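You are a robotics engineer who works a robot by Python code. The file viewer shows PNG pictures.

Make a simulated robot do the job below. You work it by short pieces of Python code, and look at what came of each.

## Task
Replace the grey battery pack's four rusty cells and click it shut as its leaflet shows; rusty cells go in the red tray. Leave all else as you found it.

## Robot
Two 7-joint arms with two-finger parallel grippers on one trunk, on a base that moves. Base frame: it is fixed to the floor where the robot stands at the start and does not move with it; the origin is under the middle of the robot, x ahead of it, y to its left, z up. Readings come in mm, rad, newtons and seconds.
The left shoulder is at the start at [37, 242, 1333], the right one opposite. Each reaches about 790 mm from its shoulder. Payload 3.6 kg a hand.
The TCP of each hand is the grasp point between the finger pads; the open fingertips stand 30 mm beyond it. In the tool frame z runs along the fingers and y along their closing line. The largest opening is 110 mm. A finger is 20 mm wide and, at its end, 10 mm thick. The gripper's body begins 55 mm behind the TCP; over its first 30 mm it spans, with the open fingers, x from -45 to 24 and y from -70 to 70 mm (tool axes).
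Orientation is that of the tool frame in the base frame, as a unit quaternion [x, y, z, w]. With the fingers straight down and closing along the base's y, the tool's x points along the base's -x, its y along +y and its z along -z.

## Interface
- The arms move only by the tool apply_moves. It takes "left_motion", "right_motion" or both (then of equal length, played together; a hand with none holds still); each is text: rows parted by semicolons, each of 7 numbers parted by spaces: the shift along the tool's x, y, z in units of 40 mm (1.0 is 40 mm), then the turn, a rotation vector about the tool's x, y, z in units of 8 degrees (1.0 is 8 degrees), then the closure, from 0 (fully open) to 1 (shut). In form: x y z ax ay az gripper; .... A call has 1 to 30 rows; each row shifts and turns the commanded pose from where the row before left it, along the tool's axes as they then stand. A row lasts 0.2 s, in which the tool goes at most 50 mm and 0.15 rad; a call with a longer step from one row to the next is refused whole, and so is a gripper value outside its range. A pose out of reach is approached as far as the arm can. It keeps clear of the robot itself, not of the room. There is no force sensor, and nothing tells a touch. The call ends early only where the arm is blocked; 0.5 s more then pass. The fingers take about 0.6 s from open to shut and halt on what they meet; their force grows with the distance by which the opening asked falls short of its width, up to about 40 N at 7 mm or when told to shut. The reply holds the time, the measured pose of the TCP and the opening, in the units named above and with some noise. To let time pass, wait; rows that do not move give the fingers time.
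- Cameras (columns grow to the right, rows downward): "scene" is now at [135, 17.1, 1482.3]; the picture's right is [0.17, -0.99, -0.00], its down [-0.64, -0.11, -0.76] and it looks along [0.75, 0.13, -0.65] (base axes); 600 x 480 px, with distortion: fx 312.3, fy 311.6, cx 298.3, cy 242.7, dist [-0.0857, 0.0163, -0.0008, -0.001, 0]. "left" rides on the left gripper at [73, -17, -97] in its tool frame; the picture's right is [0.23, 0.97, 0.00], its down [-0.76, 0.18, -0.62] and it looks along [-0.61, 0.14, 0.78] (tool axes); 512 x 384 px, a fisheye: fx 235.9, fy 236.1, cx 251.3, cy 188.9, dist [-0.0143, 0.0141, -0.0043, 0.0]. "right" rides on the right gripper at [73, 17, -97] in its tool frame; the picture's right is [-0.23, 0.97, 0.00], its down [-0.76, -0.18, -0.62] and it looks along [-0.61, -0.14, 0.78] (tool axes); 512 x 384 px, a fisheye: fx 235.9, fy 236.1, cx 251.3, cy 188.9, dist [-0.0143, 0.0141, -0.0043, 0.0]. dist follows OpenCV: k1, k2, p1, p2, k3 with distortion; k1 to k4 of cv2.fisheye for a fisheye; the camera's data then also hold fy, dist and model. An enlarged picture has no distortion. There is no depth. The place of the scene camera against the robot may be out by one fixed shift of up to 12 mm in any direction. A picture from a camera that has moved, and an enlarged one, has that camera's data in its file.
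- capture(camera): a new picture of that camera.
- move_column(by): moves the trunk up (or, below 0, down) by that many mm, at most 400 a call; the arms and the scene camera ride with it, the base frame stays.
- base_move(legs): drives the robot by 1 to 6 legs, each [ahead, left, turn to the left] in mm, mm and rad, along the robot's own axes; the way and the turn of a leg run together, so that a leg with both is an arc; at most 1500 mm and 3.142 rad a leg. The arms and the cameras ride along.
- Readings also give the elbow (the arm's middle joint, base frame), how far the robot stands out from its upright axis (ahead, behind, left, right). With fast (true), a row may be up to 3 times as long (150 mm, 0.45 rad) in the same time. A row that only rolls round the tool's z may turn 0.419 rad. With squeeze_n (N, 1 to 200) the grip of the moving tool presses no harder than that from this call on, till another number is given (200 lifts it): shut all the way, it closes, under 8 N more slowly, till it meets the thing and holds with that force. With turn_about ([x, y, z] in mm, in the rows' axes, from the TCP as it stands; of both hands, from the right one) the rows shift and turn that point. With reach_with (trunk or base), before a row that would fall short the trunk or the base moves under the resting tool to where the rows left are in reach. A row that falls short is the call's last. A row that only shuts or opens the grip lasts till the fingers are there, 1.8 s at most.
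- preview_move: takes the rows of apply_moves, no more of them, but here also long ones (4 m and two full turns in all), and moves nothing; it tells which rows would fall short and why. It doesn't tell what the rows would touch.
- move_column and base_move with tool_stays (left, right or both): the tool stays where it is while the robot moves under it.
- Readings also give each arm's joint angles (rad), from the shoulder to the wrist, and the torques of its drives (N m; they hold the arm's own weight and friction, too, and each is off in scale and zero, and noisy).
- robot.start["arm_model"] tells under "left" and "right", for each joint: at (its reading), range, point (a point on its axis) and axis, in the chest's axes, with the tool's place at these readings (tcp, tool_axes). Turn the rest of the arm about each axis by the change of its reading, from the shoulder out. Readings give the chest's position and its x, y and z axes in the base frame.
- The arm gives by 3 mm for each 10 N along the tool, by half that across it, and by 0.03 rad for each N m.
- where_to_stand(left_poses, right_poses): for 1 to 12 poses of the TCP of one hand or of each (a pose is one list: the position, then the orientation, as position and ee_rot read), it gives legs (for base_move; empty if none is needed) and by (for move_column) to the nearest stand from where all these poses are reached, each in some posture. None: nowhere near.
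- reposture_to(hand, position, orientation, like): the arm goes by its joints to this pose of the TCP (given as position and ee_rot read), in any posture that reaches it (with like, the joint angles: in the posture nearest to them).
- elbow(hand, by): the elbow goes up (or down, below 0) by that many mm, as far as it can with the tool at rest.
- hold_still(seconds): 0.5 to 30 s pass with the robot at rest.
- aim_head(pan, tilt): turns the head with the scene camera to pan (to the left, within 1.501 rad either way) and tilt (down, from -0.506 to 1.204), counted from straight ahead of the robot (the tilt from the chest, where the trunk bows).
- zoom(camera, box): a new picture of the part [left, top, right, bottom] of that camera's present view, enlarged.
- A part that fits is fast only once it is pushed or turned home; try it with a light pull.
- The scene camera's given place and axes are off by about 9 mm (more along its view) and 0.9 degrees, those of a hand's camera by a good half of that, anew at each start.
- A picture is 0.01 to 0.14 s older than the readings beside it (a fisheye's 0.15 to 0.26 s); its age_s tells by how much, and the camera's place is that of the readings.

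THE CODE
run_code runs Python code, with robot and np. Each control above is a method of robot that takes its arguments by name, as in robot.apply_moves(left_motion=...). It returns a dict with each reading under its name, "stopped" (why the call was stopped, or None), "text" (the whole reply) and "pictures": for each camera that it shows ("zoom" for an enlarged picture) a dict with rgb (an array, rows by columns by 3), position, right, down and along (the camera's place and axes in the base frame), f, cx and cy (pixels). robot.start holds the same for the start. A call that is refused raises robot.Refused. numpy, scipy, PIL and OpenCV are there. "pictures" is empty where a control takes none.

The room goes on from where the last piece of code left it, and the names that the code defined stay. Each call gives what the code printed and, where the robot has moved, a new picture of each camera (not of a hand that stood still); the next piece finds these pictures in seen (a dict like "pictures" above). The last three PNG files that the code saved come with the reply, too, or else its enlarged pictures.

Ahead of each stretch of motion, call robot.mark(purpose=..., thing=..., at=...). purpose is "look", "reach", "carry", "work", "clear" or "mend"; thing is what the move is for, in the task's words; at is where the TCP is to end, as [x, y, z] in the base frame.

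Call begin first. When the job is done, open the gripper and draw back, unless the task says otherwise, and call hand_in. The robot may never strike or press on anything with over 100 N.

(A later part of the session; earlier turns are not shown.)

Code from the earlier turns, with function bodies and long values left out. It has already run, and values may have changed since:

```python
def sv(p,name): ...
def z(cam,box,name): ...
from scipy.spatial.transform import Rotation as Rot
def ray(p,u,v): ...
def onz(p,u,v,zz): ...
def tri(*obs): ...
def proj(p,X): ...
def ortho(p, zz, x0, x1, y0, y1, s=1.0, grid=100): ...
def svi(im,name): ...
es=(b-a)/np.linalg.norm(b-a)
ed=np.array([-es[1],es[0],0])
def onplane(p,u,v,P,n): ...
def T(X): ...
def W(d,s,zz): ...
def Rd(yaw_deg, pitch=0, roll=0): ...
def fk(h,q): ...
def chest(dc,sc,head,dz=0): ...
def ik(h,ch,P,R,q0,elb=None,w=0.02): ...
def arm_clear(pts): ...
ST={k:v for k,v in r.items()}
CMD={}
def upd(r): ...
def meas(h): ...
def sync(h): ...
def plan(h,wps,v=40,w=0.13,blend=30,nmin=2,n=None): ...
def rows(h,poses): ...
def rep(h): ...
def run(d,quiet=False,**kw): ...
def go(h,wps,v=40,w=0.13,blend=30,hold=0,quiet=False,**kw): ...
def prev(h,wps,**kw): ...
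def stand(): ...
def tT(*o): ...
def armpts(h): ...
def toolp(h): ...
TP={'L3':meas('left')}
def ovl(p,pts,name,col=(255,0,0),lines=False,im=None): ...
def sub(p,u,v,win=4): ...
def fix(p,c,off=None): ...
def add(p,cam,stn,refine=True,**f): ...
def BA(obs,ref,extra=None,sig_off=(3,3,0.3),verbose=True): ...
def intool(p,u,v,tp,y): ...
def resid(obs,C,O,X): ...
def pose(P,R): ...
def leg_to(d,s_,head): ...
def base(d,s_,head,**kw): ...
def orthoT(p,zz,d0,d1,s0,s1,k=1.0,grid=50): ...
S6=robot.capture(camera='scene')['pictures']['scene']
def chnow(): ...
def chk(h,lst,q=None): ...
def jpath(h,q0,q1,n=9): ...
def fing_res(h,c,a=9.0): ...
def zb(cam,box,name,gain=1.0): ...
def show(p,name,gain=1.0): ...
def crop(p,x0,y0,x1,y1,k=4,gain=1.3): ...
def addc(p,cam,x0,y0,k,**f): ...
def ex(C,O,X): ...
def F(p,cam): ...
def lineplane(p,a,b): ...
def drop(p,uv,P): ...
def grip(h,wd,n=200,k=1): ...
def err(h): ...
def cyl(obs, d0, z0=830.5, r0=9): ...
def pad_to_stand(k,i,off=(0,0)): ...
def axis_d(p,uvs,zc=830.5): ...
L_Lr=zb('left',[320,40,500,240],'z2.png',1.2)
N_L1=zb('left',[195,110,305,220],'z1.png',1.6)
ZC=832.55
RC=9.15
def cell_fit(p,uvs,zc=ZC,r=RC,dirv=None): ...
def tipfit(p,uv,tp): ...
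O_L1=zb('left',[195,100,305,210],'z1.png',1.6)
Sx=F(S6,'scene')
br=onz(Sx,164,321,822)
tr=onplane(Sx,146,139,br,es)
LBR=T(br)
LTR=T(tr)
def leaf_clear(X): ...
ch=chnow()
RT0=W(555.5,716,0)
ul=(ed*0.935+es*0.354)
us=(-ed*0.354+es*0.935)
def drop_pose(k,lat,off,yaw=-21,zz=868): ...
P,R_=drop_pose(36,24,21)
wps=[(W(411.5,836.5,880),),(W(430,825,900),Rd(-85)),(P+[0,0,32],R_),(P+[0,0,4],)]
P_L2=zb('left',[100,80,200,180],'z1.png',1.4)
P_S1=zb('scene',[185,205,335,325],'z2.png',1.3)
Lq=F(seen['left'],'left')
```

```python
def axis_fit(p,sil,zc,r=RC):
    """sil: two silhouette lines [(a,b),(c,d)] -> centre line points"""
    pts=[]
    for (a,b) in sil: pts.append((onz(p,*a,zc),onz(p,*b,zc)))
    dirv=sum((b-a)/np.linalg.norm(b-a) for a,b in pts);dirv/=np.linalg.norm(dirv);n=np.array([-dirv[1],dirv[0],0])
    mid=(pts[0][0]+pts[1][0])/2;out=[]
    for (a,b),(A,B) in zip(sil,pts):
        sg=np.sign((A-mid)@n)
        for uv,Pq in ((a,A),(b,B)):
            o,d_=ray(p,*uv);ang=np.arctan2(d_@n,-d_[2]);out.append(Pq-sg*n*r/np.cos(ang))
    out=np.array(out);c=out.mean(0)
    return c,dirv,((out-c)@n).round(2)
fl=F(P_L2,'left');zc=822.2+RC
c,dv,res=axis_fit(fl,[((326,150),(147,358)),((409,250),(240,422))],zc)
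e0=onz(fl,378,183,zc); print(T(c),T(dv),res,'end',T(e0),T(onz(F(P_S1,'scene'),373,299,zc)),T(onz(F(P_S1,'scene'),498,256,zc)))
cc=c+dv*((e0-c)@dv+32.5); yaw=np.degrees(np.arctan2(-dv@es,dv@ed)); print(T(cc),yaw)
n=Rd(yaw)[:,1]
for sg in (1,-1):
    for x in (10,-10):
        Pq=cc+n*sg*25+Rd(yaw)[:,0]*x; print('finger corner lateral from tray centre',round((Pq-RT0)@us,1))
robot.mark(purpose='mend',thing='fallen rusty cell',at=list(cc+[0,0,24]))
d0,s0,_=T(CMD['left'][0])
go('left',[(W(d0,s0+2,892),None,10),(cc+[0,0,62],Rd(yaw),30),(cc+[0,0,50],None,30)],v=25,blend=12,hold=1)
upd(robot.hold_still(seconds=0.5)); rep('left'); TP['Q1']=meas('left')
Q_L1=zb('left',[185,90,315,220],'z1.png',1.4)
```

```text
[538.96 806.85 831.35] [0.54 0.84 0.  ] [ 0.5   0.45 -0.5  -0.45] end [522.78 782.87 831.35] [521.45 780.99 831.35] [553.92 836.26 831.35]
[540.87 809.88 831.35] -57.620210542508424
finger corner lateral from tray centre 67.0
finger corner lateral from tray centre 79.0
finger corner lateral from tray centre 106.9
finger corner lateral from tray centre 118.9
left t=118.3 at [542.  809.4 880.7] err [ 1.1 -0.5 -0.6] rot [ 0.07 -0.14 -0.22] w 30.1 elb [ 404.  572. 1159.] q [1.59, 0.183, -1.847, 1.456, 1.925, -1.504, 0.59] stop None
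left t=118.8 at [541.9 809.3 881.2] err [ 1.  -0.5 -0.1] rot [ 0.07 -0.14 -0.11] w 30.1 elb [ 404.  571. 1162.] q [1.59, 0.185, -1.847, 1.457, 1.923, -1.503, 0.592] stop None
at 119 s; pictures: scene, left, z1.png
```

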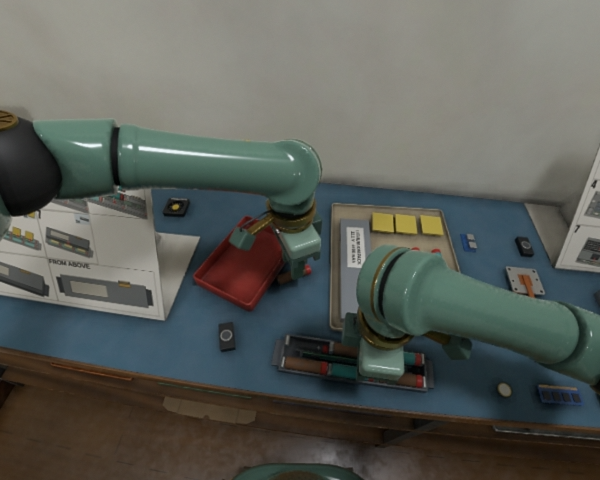

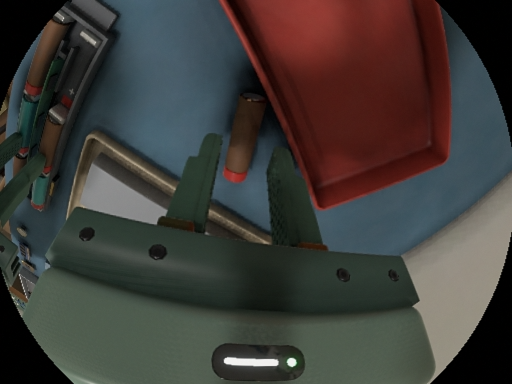

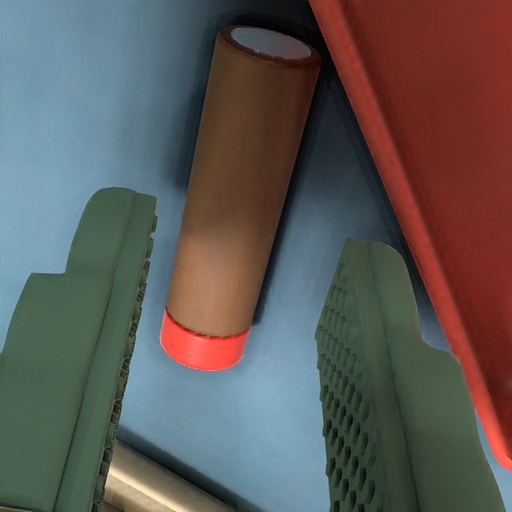

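```python
fl=F(Q_L1,'left')
c,dv,res=axis_fit(fl,[((215,45),(167,305)),((321,68),(252,325))],zc)
e0=onz(fl,270,43,zc); cc=c+dv*((e0-c)@dv+32.5); yaw=np.degrees(np.arctan2(-dv@es,dv@ed)); print(T(cc),yaw,res)
e=err('left')*[1,1,0]
go('left',[(cc+[0,0,38]-e,Rd(yaw),28),(cc+[0,0,25.5]-e,None,28)],v=10,blend=4,hold=1)
grip('left',0,15)
go('left',[(cc+[0,0,66]-e,)],v=16,hold=1)
print(ST['left_joint torques'])
```

```text
[541.55 811.32 831.35] -57.117172485905016 [ 0.44  0.53 -0.44 -0.53]
left t=119.9 at [541.9 809.8 857.1] err [ 1.3 -2.1  0.2] rot [ 0.15 -0.29 -0.11] w 27.7 elb [ 403.  575. 1146.] q [1.538, 0.168, -1.857, 1.414, 1.873, -1.468, 0.578] stop None
left t=121.4 at [541.9 809.7 857.3] err [ 1.4 -2.2  0.4] rot [-0.18  0.18  0.11] w 17.6 elb [ 403.  575. 1146.] q [1.538, 0.166, -1.855, 1.41, 1.878, -1.47, 0.574] stop None
left t=122.9 at [541.3 810.7 896.8] err [ 0.7 -1.1 -0.6] rot [-0.07 -0.22  0.  ] w 17.6 elb [ 406.  570. 1169.] q [1.618, 0.188, -1.831, 1.478, 1.958, -1.529, 0.62] stop None
[20.27, -0.38, 8.02, 0.1, -0.11, 0.02, 0.06]
at 123 s; pictures: scene, left
```

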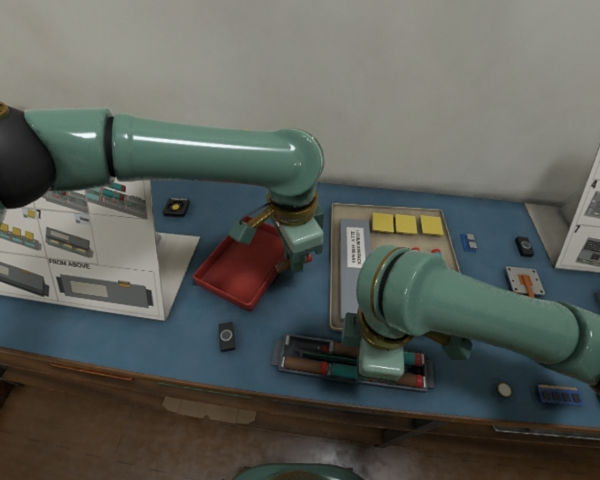

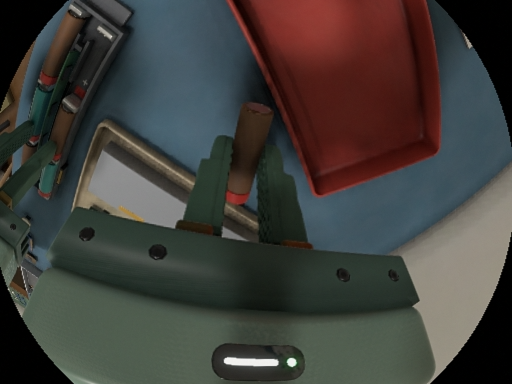

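```python
P,R_=drop_pose(40,22,0,yaw=-24,zz=860.5)
robot.mark(purpose='carry',thing='rusty cell, far left',at=list(P))
go('left',[(P+[0,0,37],R_),(P+[0,0,7],)],v=25,blend=12)
go('left',[(P,)],v=4,hold=1); print(ST['left_joint torques'])
robot.mark(purpose='clear',thing='rusty cell, far left',at=list(P+[0,0,35]))
grip('left',28,200,2)
```

```text
left t=124.7 at [585.6 749.3 865.9] err [ 0.5 -1.4 -1.6] rot [-0.12 -0.11 -0.38] w 17.6 elb [ 397.  550. 1157.] q [1.578, 0.248, -1.869, 1.288, 1.958, -1.445, 0.915] stop None
left t=125.7 at [585.4 750.2 860. ] err [ 0.3 -0.5 -0.5] rot [-0.23 -0.23 -0.38] w 17.6 elb [ 400.  553. 1152.] q [1.564, 0.241, -1.869, 1.276, 1.948, -1.436, 0.908] stop None
[22.76, -0.12, 7.29, 0.58, 0.01, 0.04, 0.03]
left t=126.5 at [586.7 750.4 859.7] err [ 1.5 -0.3 -0.8] rot [-0.12 -0.11  0.2 ] w 28.4 elb [ 399.  553. 1150.] q [1.564, 0.241, -1.869, 1.272, 1.948, -1.436, 0.913] stop None
at 127 s; pictures: scene, left
```

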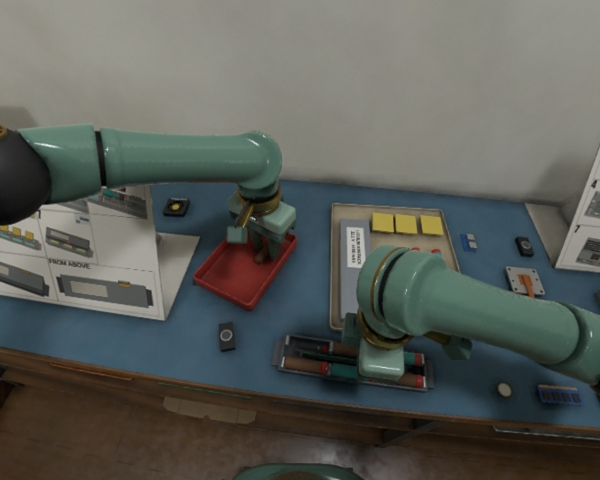

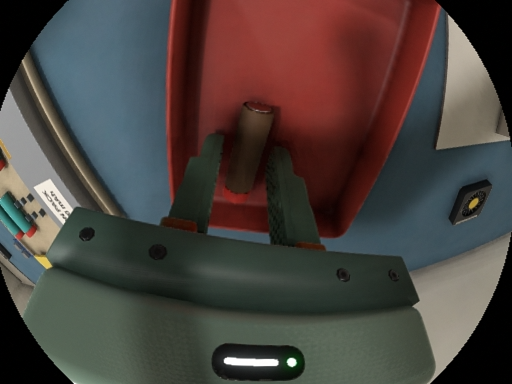

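```python
svi(np.hstack([crop(N_L1,100,340,280,512,3,1.6),crop(O_L1,110,340,290,512,3,1.6)]),'z1.png')
fo=F(O_L1,'left');fn=F(N_L1,'left')
print('before: end rim',T(onz(fn,258,146,841.5)),'cap corners',T(onz(fn,137,378,ZC)),T(onz(fn,232,404,ZC+2)))
for dz in (0,1.5,3.2): print(dz,'end rim',T(onz(fo,252,226,841.5+dz)),'cap corners',T(onz(fo,149,507,ZC+dz)),T(onz(fo,232,506,ZC+2+dz)))
print('post',T(onz(fo,198,168,837.8)),T(onz(fo,316,193,837.8)),'wall',T(onz(fo,355,135,833)))
```

```text
before: end rim [412.14 825.86 841.5 ] cap corners [402.28 879.23 832.55] [419.76 879.7  834.55]
0 end rim [411.78 825.97 841.5 ] cap corners [407.47 886.87 832.55] [420.88 881.57 834.55]
1.5 end rim [411.61 825.19 843.  ] cap corners [407.36 885.42 834.05] [420.61 880.16 836.05]
3.2 end rim [411.42 824.3  844.7 ] cap corners [407.24 883.77 835.75] [420.3  878.56 837.75]
post [403.68 821.42 837.8 ] [419.22 821.39 837.8 ] wall [422.84 814.58 833.  ]
at 127 s; pictures: z1.png
```

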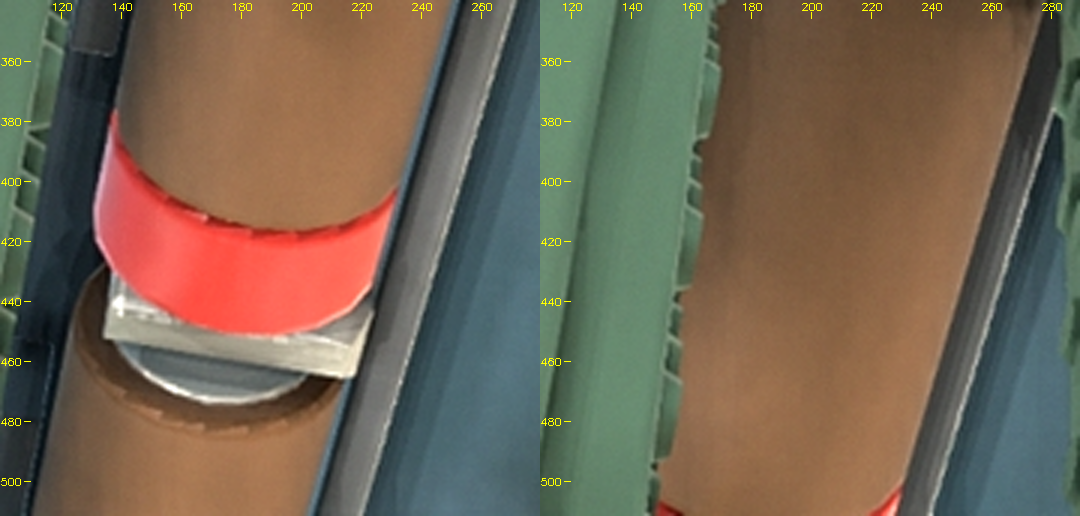

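```python
ZC=832.8;RC=9.05
def roll_pose(hand_yaw,row,d,s_,h,phi=15,zc=None):
    # row +1 far, -1 near: the wrist leans outward
    R0_=Rd(hand_yaw); sg=np.sign(R0_[:,1]@ed)
    R_=Rd(hand_yaw,0,phi*row*sg)
    return W(d,s_,ZC if zc is None else zc)-R_[:,2]*(30+h),R_
P,R_=roll_pose(-90,-1,376.7,857,3.6); print(T(P),T(R_[:,2]))
robot.mark(purpose='reach',thing='rusty cell, near left',at=list(P))
d0,s0,_=T(CMD['left'][0])
xl=plan('left',[(W(d0,s0,897),None,28),(P-R_[:,2]*36+W(0,-8,0),R_,23),(P-R_[:,2]*14,None,23)],v=32,blend=14)
xr=plan('right',[(W(393.5,945,882),),(W(393.5,1026,882),),(W(393.5,1026,873),)],v=25,blend=6)
xr+=[(W(393.5,1026,zz),xr[-1][1],24.) for zz in (869,865,862)]
print(len(xl),len(xr))
run({'left':xl+[xl[-1]],'right':xr},squeeze_n=200)
upd(robot.hold_still(seconds=0.5)); rep('left'); TP['S1']=meas('left')
S_L1=zb('left',[185,85,315,215],'z1.png',1.6)
```

```text
[368.   857.   865.26] [ 0.26 -0.   -0.97]
12 9
left t=129.6 at [367.1 854.1 879.8] err [ 2.7 -2.9  1. ] rot [-0.19 -0.13  0.65] w 23.3 elb [ 412.  605. 1178.] q [1.658, 0.063, -2.056, 2.169, 1.471, -1.581, 1.019] stop None
right t=129.6 at [ 393.3 1027.7  871.6] err [-0.2  1.7  9.6] rot [-0.03 -0.25 -0.03] w 23.9 elb [ 330. 1303. 1001.] q [0.641, 0.778, -1.0, 2.37, 1.747, -2.339, 0.714] stop None
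left t=130.1 at [367.2 854.2 880. ] err [ 2.8 -2.8  1.2] rot [-0.19 -0.13  0.65] w 23.3 elb [ 412.  605. 1178.] q [1.658, 0.065, -2.056, 2.169, 1.473, -1.581, 1.019] stop None
at 130 s; pictures: scene, right, left, z1.png
```

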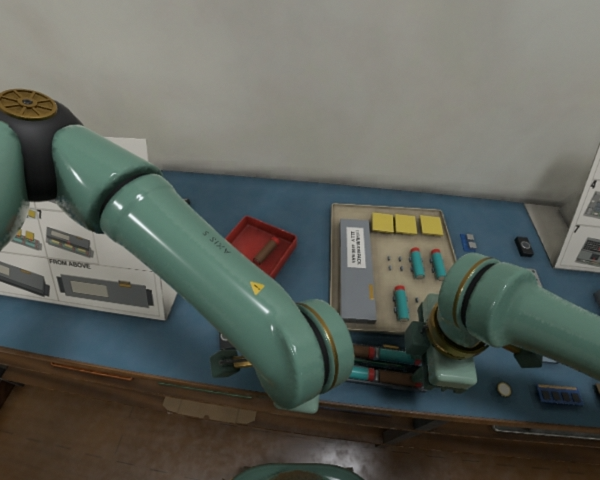

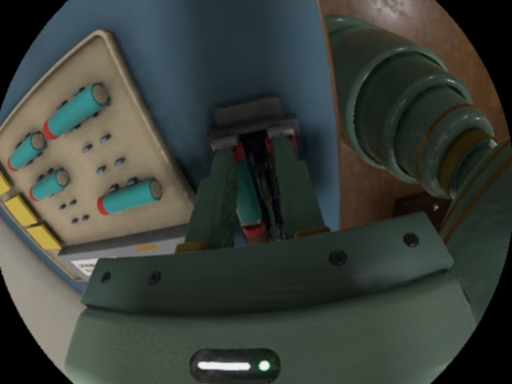

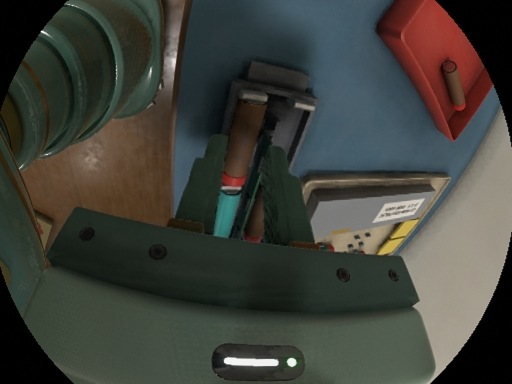

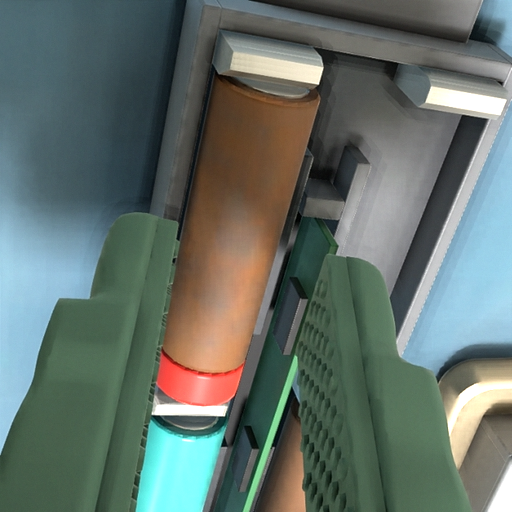

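```python
fl=F(S_L1,'left')
print(cell_fit(fl,[(211,92,-1),(184,217,-1),(318,105,1),(245,362,1)],ZC,RC))
print('end',T(onz(fl,266,101,841.5)))
svi(crop(S_L1,130,0,400,300,3,1.7),'z1.png')
print('board top',[T(onplane(fl,*uv,W(393.8,0,0),ed)).round(1) for uv in ((335,254),(296,360),(244,505))])
print('posts',[T(onz(fl,*uv,837.8)).round(1) for uv in ((230,71),(320,86),(425,104),(500,117))])
```

```text
[[827.   376.48]
 [849.12 376.26]
 [826.39 375.61]
 [880.1  375.75]]
end [373.24 824.1  841.5 ]
board top [array([393.8, 849.9, 839.6]), array([393.8, 875. , 838.3]), array([393.8, 918.8, 836.5])]
posts [array([367.8, 821.8, 837.8]), array([382.7, 821.7, 837.8]), array([401.8, 821.8, 837.8]), array([416.6, 821.9, 837.8])]
at 130 s; pictures: z1.png
```

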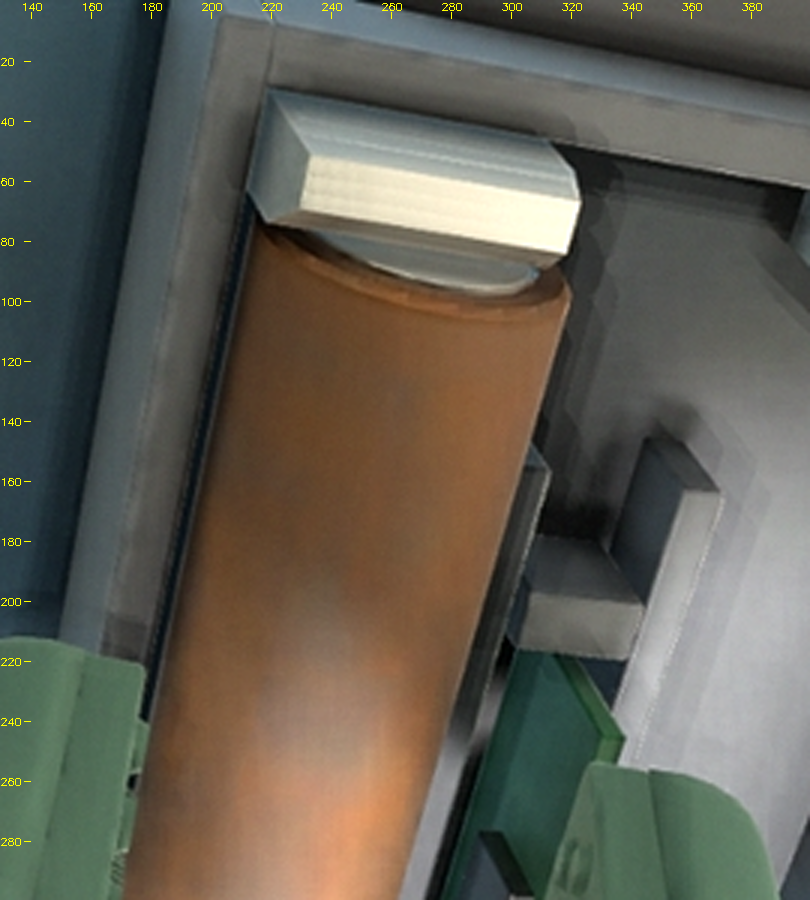

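```python
def tool_err(h,P):
    p_,R_=meas(h); return (R_.T@(p_-P)).round(2)
P,R_=roll_pose(-90,-1,376.0,856.5,3.6)
Rc=Rot.from_rotvec([0,0,np.radians(-0.4)]).as_matrix()@R_
e=err('left')
go('left',[(P-R_[:,2]*4-e*0.7,Rc,23)],v=6,hold=1); print(tool_err('left',P))
e=err('left')
go('left',[(P-e,None,23)],v=3,hold=1); print(tool_err('left',P),ST['left_joint torques'])
```

```text
left t=131.2 at [366.2 856.6 868. ] err [ 1.9 -1.9 -0.3] rot [-0.13 -0.09  0.54] w 23.3 elb [ 411.  609. 1166.] q [1.632, 0.054, -2.072, 2.147, 1.44, -1.574, 1.009] stop None
[-0.07 -0.36 -2.94]
left t=132.1 at [367.9 854.6 866.6] err [ 2.5 -3.9  1.1] rot [-0.13 -0.09  0.54] w 23.3 elb [ 412.  606. 1165.] q [1.627, 0.058, -2.075, 2.14, 1.433, -1.569, 1.0] stop None
[ 1.94  0.91 -1.15] [14.36, -1.4, 6.1, 2.07, -0.18, -0.4, 0.13]
at 132 s; pictures: scene, left
```

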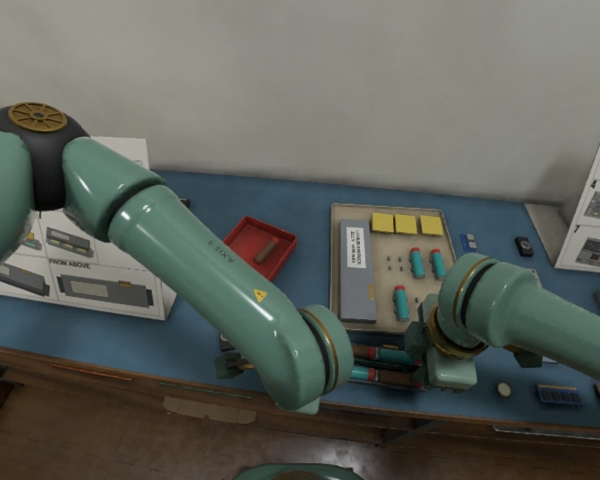

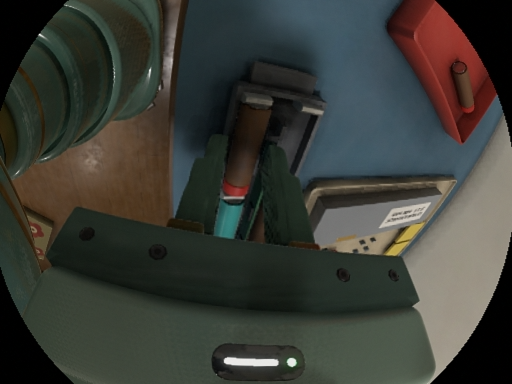

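```python
p_,Rq,g=CMD['left']
go('left',[(p_+R_[:,2]*1.5-R_[:,1]*0.6,None,23)],v=3,hold=1); print(tool_err('left',P),ST['left_joint torques'])
upd(robot.hold_still(seconds=0.5)); print(tool_err('left',P)); TP['S2']=meas('left')
S_L2=zb('left',[205,110,295,200],'z1.png',1.9)
```

```text
left t=132.7 at [367.5 854.6 866.1] err [ 2.3 -3.8  2.2] rot [-0.11 -0.26  0.63] w 23.9 elb [ 413.  608. 1163.] q [1.625, 0.056, -2.077, 2.142, 1.428, -1.573, 1.007] stop None
[ 1.87  0.45 -0.76] [13.64, -1.42, 5.63, 2.17, 0.14, 0.06, 0.14]
[ 1.87  0.45 -0.76]
at 133 s; pictures: scene, z1.png
```

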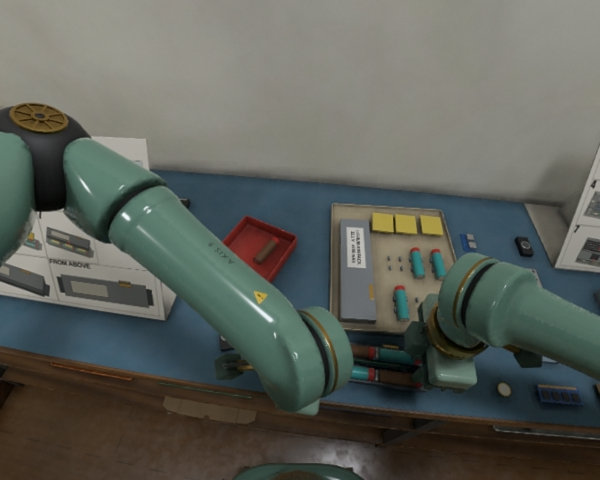

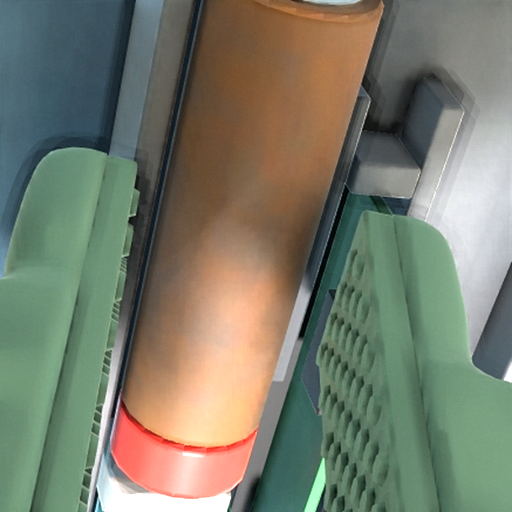

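```python
grip('left',0,15); print(tool_err('left',P),ST['left_joint torques'])
robot.mark(purpose='work',thing='rusty cell, near left',at=list(P+[0,0,20]))
p_,Rq,g=CMD['left']
go('left',[(p_+[0,0,6.5],)],v=2.2,hold=1); print(tool_err('left',P),ST['left_joint torques'])
upd(robot.hold_still(seconds=0.5)); rep('left'); TP['S3']=meas('left')
S_L3=zb('left',[185,85,315,215],'z1.png',1.6)
```

```text
left t=134.7 at [367.1 855.3 869.5] err [ 1.9 -3.1  5.6] rot [-0.13 -0.35  0.31] w 9.8 elb [ 413.  605. 1168.] q [1.632, 0.056, -2.072, 2.147, 1.436, -1.574, 1.007] stop None
[ 1.15  0.95 -4.15] [11.08, 0.22, 3.49, 0.71, 0.0, 0.38, -0.01]
left t=136.2 at [366.5 855.6 870.8] err [ 1.3 -2.8  0.4] rot [-0.14 -0.34  0.37] w 0.0 elb [ 414.  605. 1172.] q [1.637, 0.058, -2.07, 2.152, 1.44, -1.574, 1.009] stop None
[ 0.87  0.67 -5.57] [13.7, 0.69, 6.03, 0.65, -0.24, -0.33, 0.07]
left t=136.8 at [366.5 855.6 870.8] err [ 1.3 -2.8  0.4] rot [-0.24 -0.28  0.36] w 0.0 elb [ 414.  605. 1172.] q [1.637, 0.059, -2.07, 2.152, 1.44, -1.573, 1.007] stop None
at 137 s; pictures: scene, left, z1.png
```

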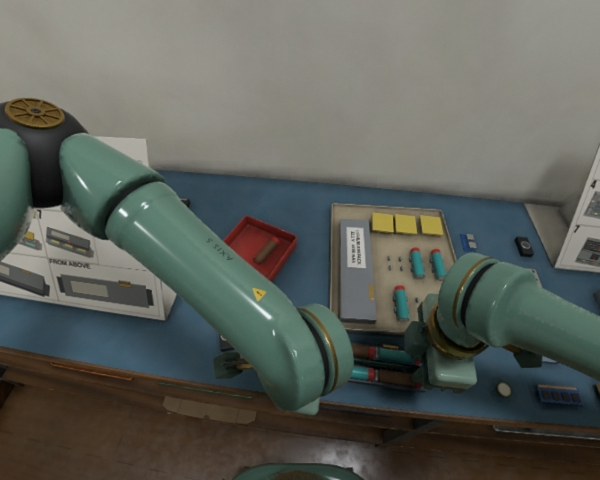

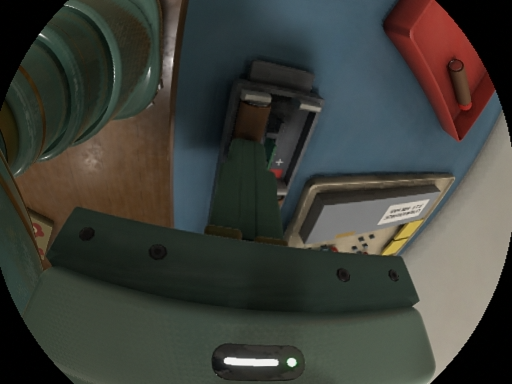

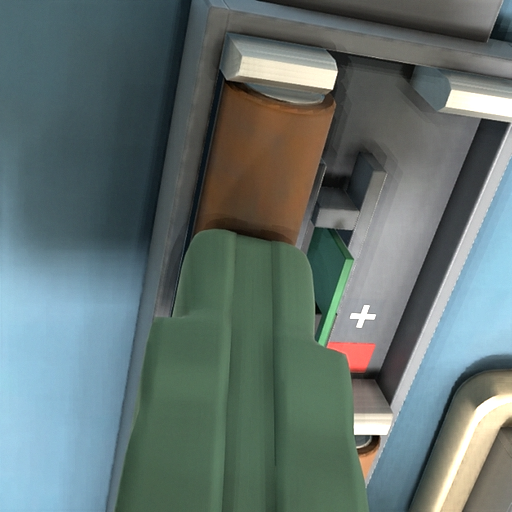

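```python
robot.mark(purpose='mend',thing='rusty cell, near left',at=list(W(376.2,836,863.5)))
p_,Rq,g=CMD['left']
go('left',[(p_+[0,0,8],None,14),(W(375.2,837,878),Rd(-90.2),23),(W(375.2,837,873),None,23)],v=8,w=0.07,blend=3,hold=1,squeeze_n=200)
upd(robot.hold_still(seconds=0.5)); rep('left'); TP['T1']=meas('left')
T_L1=zb('left',[195,100,305,210],'z1.png',1.7)
```

```text
left t=138.4 at [377.8 834.  871.7] err [ 2.6 -3.  -1.3] rot [-0.35  0.1   0.59] w 22.8 elb [ 403.  567. 1169.] q [1.63, 0.195, -1.991, 2.046, 1.714, -1.443, 0.621] stop None
left t=138.9 at [377.9 834.  871.9] err [ 2.7 -3.  -1.1] rot [-0.25  0.03  0.59] w 22.8 elb [ 405.  568. 1168.] q [1.63, 0.195, -1.991, 2.047, 1.712, -1.443, 0.623] stop None
at 139 s; pictures: scene, left, z1.png
```

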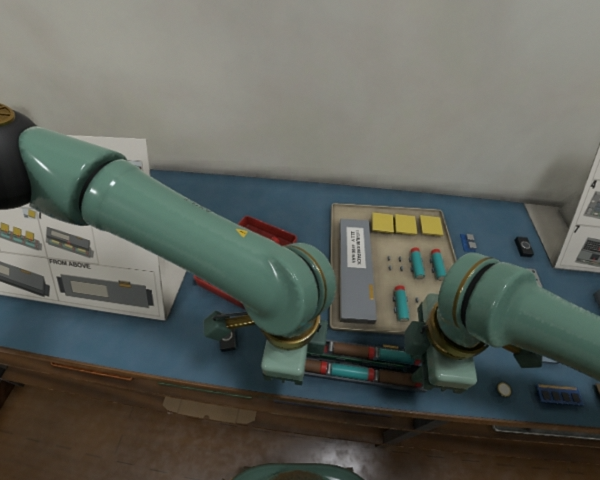

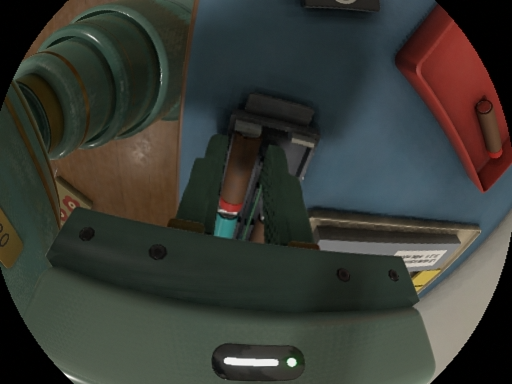

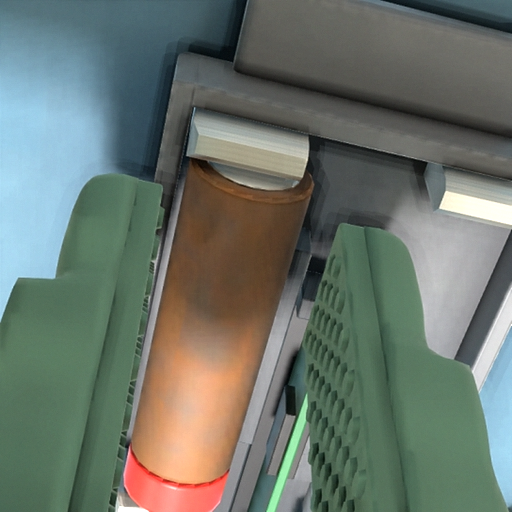

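```python
fl=F(T_L1,'left')
cf=cell_fit(fl,[(187,175,-1),(131,445,-1),(313,190,1),(230,468,1)],ZC,RC);print(cf)
se=T(onz(fl,250,203,841.5));print('end',se,'posts',T(onz(fl,194,151,837.8)),T(onz(fl,303,177,837.8)),'wall corner',T(onz(fl,173,82,833.8)))
sync('left')
dL=cf[:,1].mean(); sL=se[1]+11
Rv=Rd(-90)
go('left',[(W(dL,sL,867),Rv,23)],v=4,hold=1)
go('left',[(W(dL,sL,861)-err('left')*[1,1,0],Rv,23)],v=3,hold=1); print(ST['left_joint torques'])
```

```text
[[828.15 378.3 ]
 [879.38 378.48]
 [826.22 377.84]
 [880.58 377.82]]
end [377.86 825.91 841.5 ] posts [369.31 822.11 837.8 ] [384.34 822.33 837.8 ] wall corner [364.92 815.15 833.8 ]
left t=139.9 at [378.  836.7 868.6] err [-0.1 -0.2  1.6] rot [-0.1   0.06 -0.03] w 22.8 elb [ 406.  570. 1164.] q [1.618, 0.182, -1.997, 2.028, 1.705, -1.443, 0.62] stop None
left t=141.1 at [378.  837.  862.9] err [-0.3 -0.1  1.9] rot [ 0.    0.   -0.03] w 22.8 elb [ 406.  568. 1162.] q [1.606, 0.18, -2.002, 2.019, 1.689, -1.438, 0.616] stop None
[14.29, -1.85, 6.34, 2.1, 0.12, 0.14, 0.08]
at 141 s; pictures: scene, left
```

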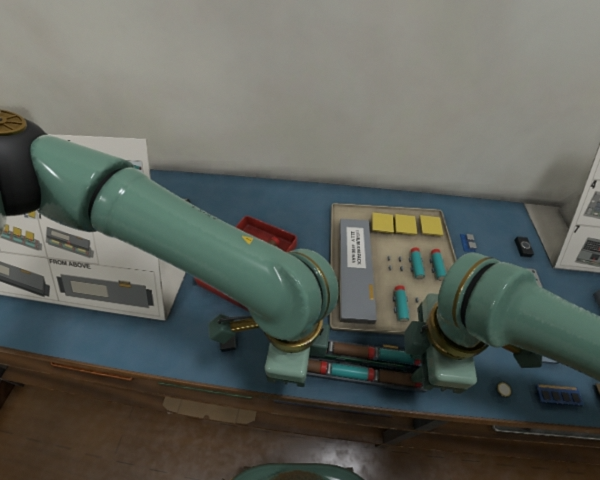

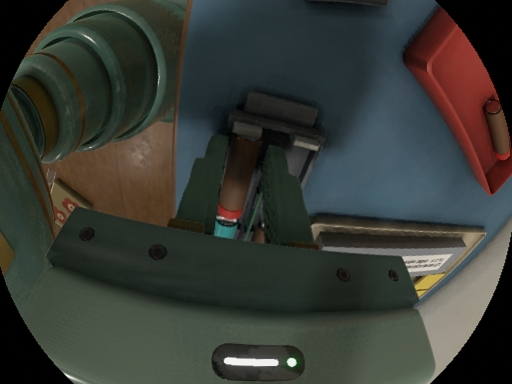

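```python
p_,Rq,g=CMD['left']
go('left',[(p_+[0,0,-2],)],v=3,hold=1); print(ST['left_joint torques'])
upd(robot.hold_still(seconds=0.5)); rep('left')
T_L2=zb('left',[205,110,295,200],'z1.png',1.9)
```

```text
left t=141.8 at [377.8 837.  862.9] err [-0.5 -0.1  3.9] rot [-0.16 -0.03 -0.03] w 22.8 elb [ 406.  568. 1162.] q [1.606, 0.18, -2.002, 2.019, 1.689, -1.438, 0.614] stop None
[14.96, 0.36, 5.7, 0.79, -0.16, -0.11, 0.06]
left t=142.3 at [377.8 837.  862.9] err [-0.5 -0.1  3.9] rot [-0.16 -0.03 -0.03] w 22.8 elb [ 406.  568. 1162.] q [1.606, 0.18, -2.002, 2.019, 1.689, -1.438, 0.614] stop None
at 142 s; pictures: scene, z1.png
```

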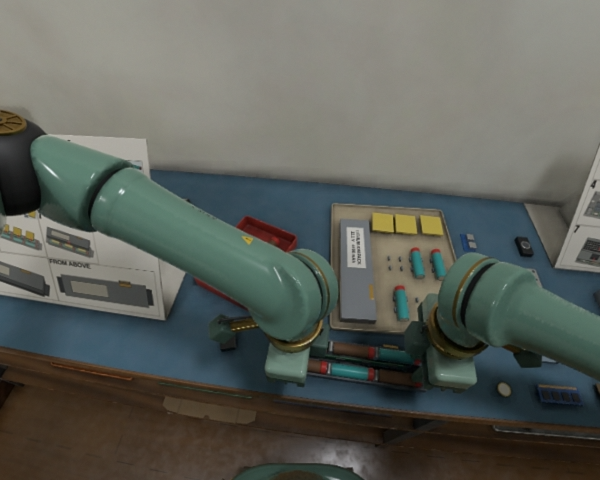

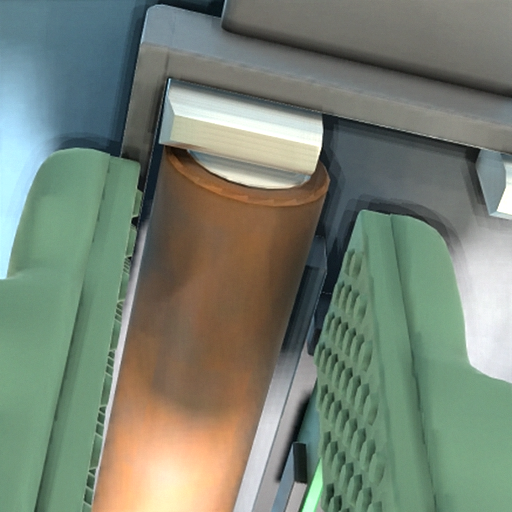

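```python
grip('left',0,25)
robot.mark(purpose='work',thing='rusty cell, near left',at=list(W(dL,sL,882)))
p_,Rq,g=CMD['left']
go('left',[(p_+[0,0,7],)],v=2.5); print(ST['left_joint torques'])
if ST['left_gripper_width']>16:
    go('left',[(p_+[0,0,21],)],v=5,hold=1)
upd(robot.hold_still(seconds=0.5)); rep('left'); TP['T3']=meas('left')
T_L3=zb('left',[185,100,315,230],'z1.png',1.7)
T_S=zb('scene',[262,330,362,410],'z2.png',1.5)
```

```text
left t=143.0 at [378.3 837.  863.4] err [ 0.  -0.1  4.4] rot [-0.25  0.03  0.13] w 17.4 elb [ 406.  568. 1162.] q [1.606, 0.182, -2.002, 2.021, 1.688, -1.436, 0.616] stop None
left t=144.0 at [378.  837.1 866. ] err [-0.2  0.   0. ] rot [-0.1   0.06  0.07] w 17.3 elb [ 408.  568. 1164.] q [1.616, 0.182, -1.997, 2.028, 1.7, -1.44, 0.618] stop None
[16.72, 0.03, 8.03, 1.7, 0.06, -0.08, -0.03]
left t=145.3 at [379.1 836.6 881.9] err [ 0.9 -0.5  1.9] rot [-0.1   0.06  0.07] w 17.3 elb [ 408.  568. 1175.] q [1.651, 0.185, -1.981, 2.049, 1.74, -1.45, 0.625] stop None
left t=145.8 at [379.3 836.3 882. ] err [ 1.1 -0.7  2. ] rot [-0.1   0.06  0.07] w 17.3 elb [ 403.  567. 1174.] q [1.651, 0.185, -1.981, 2.049, 1.74, -1.45, 0.623] stop None
at 146 s; pictures: scene, left, z1.png, z2.png
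```

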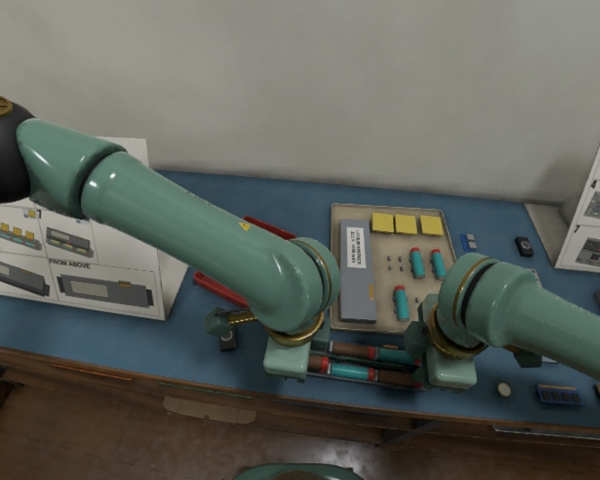

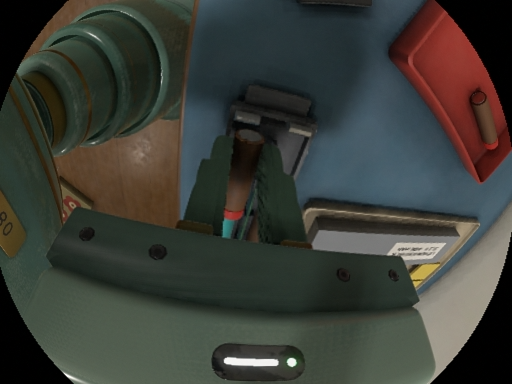

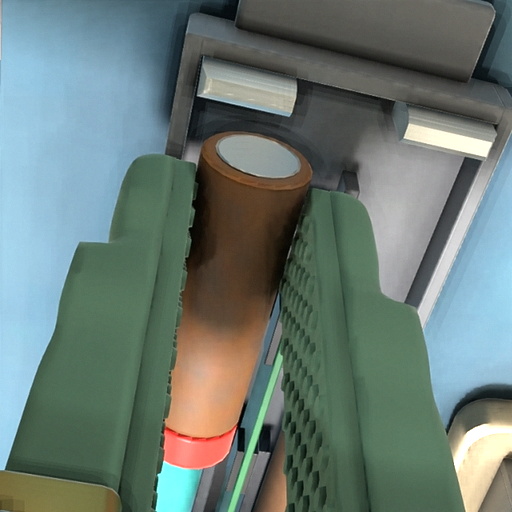

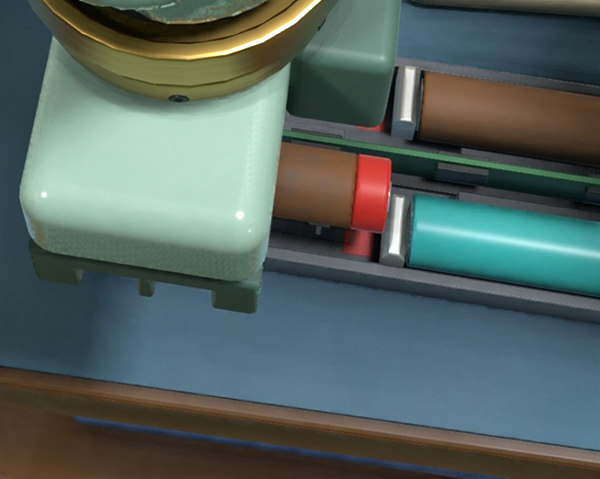

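```python
def intool_x(p,uv,tp,x):
    P_,R_=tp; return (R_.T@(onplane(p,*uv,P_+R_[:,0]*x,R_[:,0])-P_)).round(1)
fl=F(T_L3,'left')
print('end centre',intool_x(fl,(258,156),TP['T3'],11.5),'end top',intool_x(fl,(254,191),TP['T3'],11),'cap top',intool_x(fl,(198,437),TP['T3'],11.5-56))
P,R_=drop_pose(38,-16,21,yaw=-24,zz=864.5)
robot.mark(purpose='carry',thing='rusty cell, near left',at=list(P))
d0,s0,_=T(CMD['left'][0])
go('left',[(W(d0,s0,893),),(W(d0+20,s0-15,900),Rd(-85)),(P+[0,0,36],R_),(P+[0,0,12],)],v=22,w=0.11,blend=12,hold=1)
```

```text
end centre [11.5  0.6 32.6] end top [11.   0.1 22. ] cap top [-44.5   2.   26.2]
left t=149.0 at [578.3 706.3 877.2] err [0.8 0.3 0.7] rot [ 0.22 -0.46 -0.26] w 17.3 elb [ 388.  516. 1180.] q [1.649, 0.363, -1.946, 1.398, 1.979, -1.386, 0.871] stop None
at 149 s; pictures: scene, left
```

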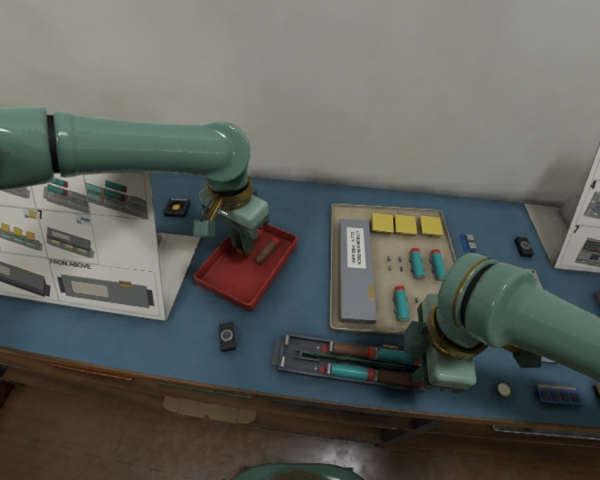

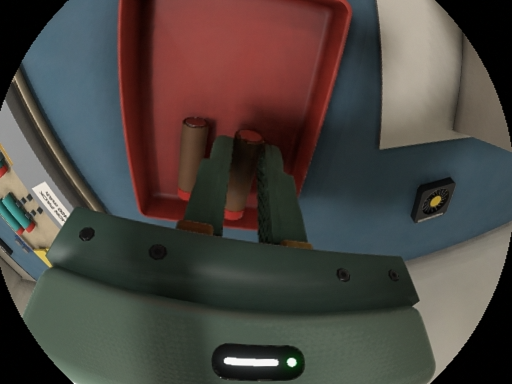

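```python
go('left',[(P+[0,0,1.5],)],v=5,hold=1); print(ST['left_joint torques'])
robot.mark(purpose='clear',thing='rusty cell, near left',at=list(P+[0,0,35]))
grip('left',27,200,2)
ch=chnow()
def caps(h,q):
    pts,t,Rt=fk(h,q);cp,cR=ch;pts=cp+pts@cR.T;t=cp+cR@t;Rt=cR@Rt
    S=[]
    for a,b,r_ in ((pts[1],pts[3],55),(pts[3],pts[4],50),(pts[4],pts[5],37),(pts[5],pts[6],48)):
        S+=[(a+(b-a)*u,r_) for u in np.linspace(0,1,6)]
    for y in (-40,0,40): S+=[(t+Rt@np.array([0,y,-85]),32)]
    S+=[(t+Rt@np.array([-28,y,-80]),26) for y in (-20,20)]+[(t+Rt@np.array([78,0,-100]),30),(t+Rt@np.array([0,0,0]),25),(t+Rt@np.array([0,0,-35]),25)]
    return S
def gap(qL,qR): return min(np.linalg.norm(a-b)-ra-rb for a,ra in caps('left',qL) for b,rb in caps('right',qR))
qLn=np.array(ST['left_joint angles']);qRn=np.array(ST['right_joint angles'])
for yaw,pit in ((90,0),(70,0),(159,0)):
    Pr,Rr=drop_pose(-42,18,21,yaw=yaw,zz=866)
    qR,e,pts=ik('right',ch,Pr,Rr,np.array([1.1,0,-1.2,1.2,1.6,-2.1,0.3]))
    print(yaw,T(Pr).round(),round(e,1),qR,T(pts[3]).round())
    for PL in (W(393,910,872),W(393,850,865),W(393,803,856),W(370,720,900)):
        qL,e,_=ik('left',ch,PL,Rd(-90),qLn); print('   left',T(PL).round(),'gap',round(gap(qL,qR)))
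```

```text
left t=150.1 at [576.6 704.8 866.5] err [-0.9 -1.1  0.5] rot [-0.11  0.    0.2 ] w 17.3 elb [ 388.  518. 1172.] q [1.627, 0.354, -1.946, 1.374, 1.972, -1.375, 0.864] stop None
[21.92, -0.54, 7.29, 0.08, -0.02, -0.03, 0.12]
left t=150.9 at [577.1 704.5 866.6] err [-0.4 -1.5  0.6] rot [-0.11  0.    0.2 ] w 27.0 elb [ 388.  518. 1172.] q [1.627, 0.354, -1.946, 1.372, 1.972, -1.375, 0.862] stop None
90 [510. 739. 866.] 0.0 [ 1.11 -0.15 -1.23  1.17  1.56 -2.08  0.45] [ 415. 1012. 1043.]
   left [393. 910. 872.] gap -30
   left [393. 850. 865.] gap 2
   left [393. 803. 856.] gap 11
   left [370. 720. 900.] gap 7
70 [503. 738. 866.] 0.0 [ 1.1  -0.15 -1.24  1.2   1.57 -2.09  0.82] [ 414. 1013. 1041.]
   left [393. 910. 872.] gap -32
   left [393. 850. 865.] gap -2
   left [393. 803. 856.] gap -12
   left [370. 720. 900.] gap 1
159 [529. 725. 866.] 0.0 [ 1.15 -0.22 -1.22  1.    1.53 -2.   -0.87] [ 415.  991. 1058.]
   left [393. 910. 872.] gap -36
   left [393. 850. 865.] gap -3
   left [393. 803. 856.] gap 19
   left [370. 720. 900.] gap 38
at 151 s; pictures: scene, left
```

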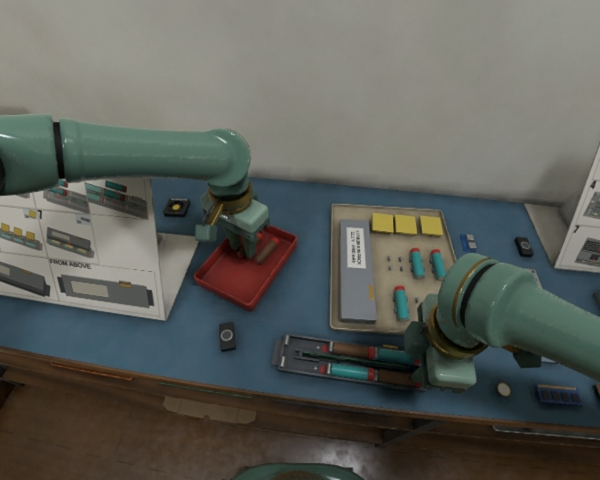

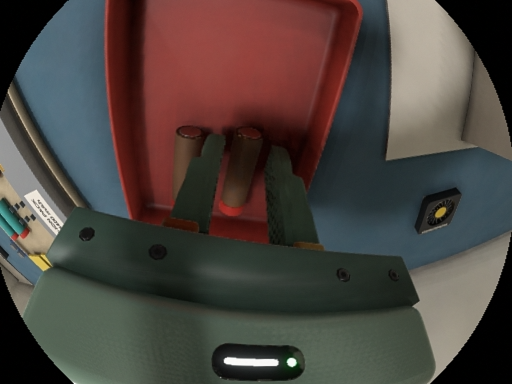

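```python
robot.mark(purpose='reach',thing='good cell, far right (in the way of the middle rusty cell)',at=list(W(410.5,1022.5,863)))
d0,s0,_=T(CMD['left'][0])
xl=plan('left',[(W(d0,s0,900),None,27),(W(400,895,898),Rd(-90),24),(W(394.5,908,888),None,24),(W(394.5,908,875),None,24)],v=36,blend=14)
xl+=[(W(394.5,908,zz),Rd(-90),24.) for zz in (870,866,862,862)]
xr=plan('right',[(W(393.5,1025,880),None,23),(W(410.5,1022,881),None,23),(W(410.5,1022,875),None,23)],v=8,blend=4)
print(len(xl),len(xr))
run({'left':xl,'right':xr},squeeze_n=200)
upd(robot.hold_still(seconds=0.5)); rep('right'); rep('left'); TP['U1']=meas('right')
U_R1=zb('right',[195,100,305,210],'z1.png',1.9)
```

```text
16 7
left t=154.8 at [395.1 909.  871.1] err [0.6 1.  9.1] rot [-0.1   0.06  0.13] w 25.3 elb [ 415.  641. 1165.] q [1.604, -0.038, -1.944, 1.794, 1.81, -1.466, 0.597] stop None
right t=154.8 at [ 411.2 1022.   875.7] err [0.7 0.  0.7] rot [ 0.06  0.1  -0.18] w 23.6 elb [ 343. 1297. 1004.] q [0.693, 0.761, -1.002, 2.323, 1.78, -2.337, 0.696] stop None
right t=155.3 at [ 411.2 1022.   875.7] err [0.7 0.  0.7] rot [ 0.06  0.1  -0.18] w 23.6 elb [ 340. 1298. 1006.] q [0.693, 0.761, -1.002, 2.323, 1.78, -2.337, 0.696] stop None
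left t=155.3 at [395.1 909.  871.1] err [0.6 1.  9.1] rot [-0.1   0.06  0.13] w 25.3 elb [ 415.  641. 1165.] q [1.606, -0.038, -1.944, 1.794, 1.81, -1.466, 0.597] stop None
at 155 s; pictures: scene, right, left, z1.png
```

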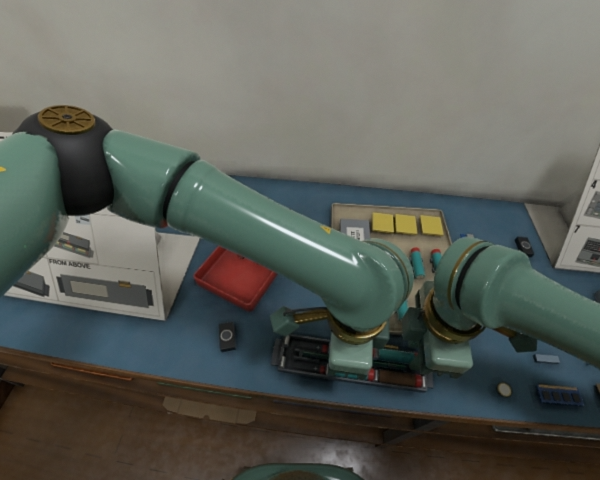

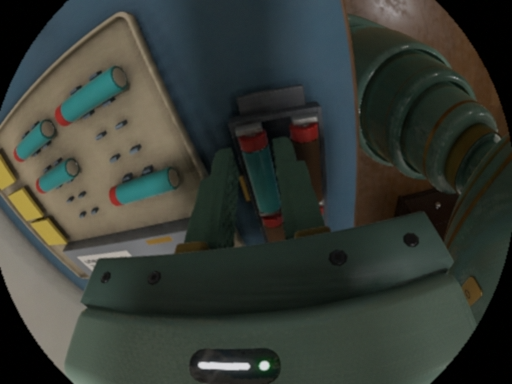

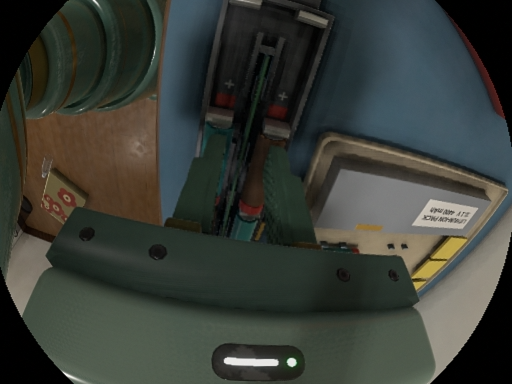

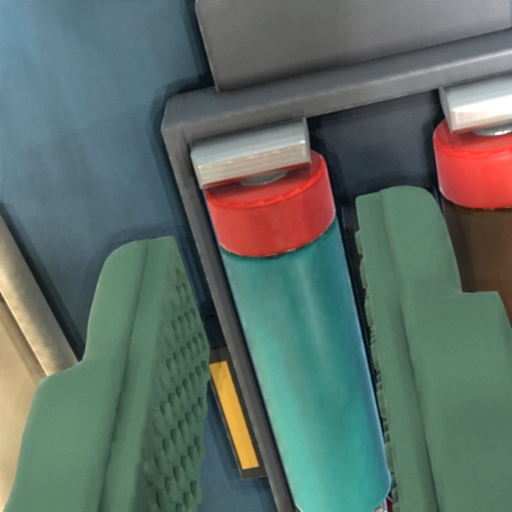

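```python
DZR=-2.2   # right camera's heights read this much below the touched ones
fr=F(U_R1,'right')
cf=cell_fit(fr,[(221,255,1),(293,500,1),(338,222,-1),(390,470,-1)],ZC+DZR,RC);print(cf)
print('cap edge',T(onz(fr,272,255,841.8+DZR)),'post',T(onz(fr,200,176,837.8+DZR)),T(onz(fr,309,153,837.8+DZR)),'wall corner',T(onz(fr,162,128,832.9+DZR)))
dR=cf[:,1].mean(); sR=T(onz(fr,272,255,841.8+DZR))[1]+9-11
print(dR,sR)
e=err('right')*[1,1,0]
go('right',[(W(dR,sR,867)-e,None,23)],v=4,hold=1)
e=err('right')*[1,1,0]
go('right',[(W(dR,sR,860)-e,None,23)],v=3,hold=1); print(ST['right_joint torques'])
upd(robot.hold_still(seconds=0.5)); TP['U2']=meas('right')
U_R2=zb('right',[205,110,295,200],'z1.png',1.9)
```

```text
[[1017.53  410.75]
 [ 963.8   410.74]
 [1018.98  410.1 ]
 [ 967.07  410.05]]
cap edge [ 411.11 1020.66  839.6 ] post [ 418.77 1033.33  835.6 ] [ 402.86 1033.18  835.6 ] wall corner [ 422.96 1039.58  830.7 ]
410.4091508722871 1018.660671009626
right t=156.4 at [ 408.9 1019.2  867.9] err [-0.8  0.5  0.9] rot [ 0.06  0.1  -0.18] w 23.6 elb [ 338. 1294. 1001.] q [0.674, 0.747, -1.004, 2.307, 1.745, -2.327, 0.679] stop None
right t=157.5 at [ 410.6 1017.9  863.9] err [-0.6 -0.2  3.9] rot [ 0.06  0.1  -0.18] w 23.6 elb [ 335. 1294.  994.] q [0.658, 0.738, -1.0, 2.292, 1.719, -2.314, 0.654] stop None
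[10.03, 2.47, 1.87, 2.02, -0.07, -0.17, -0.09]
at 158 s; pictures: scene, right, z1.png
```

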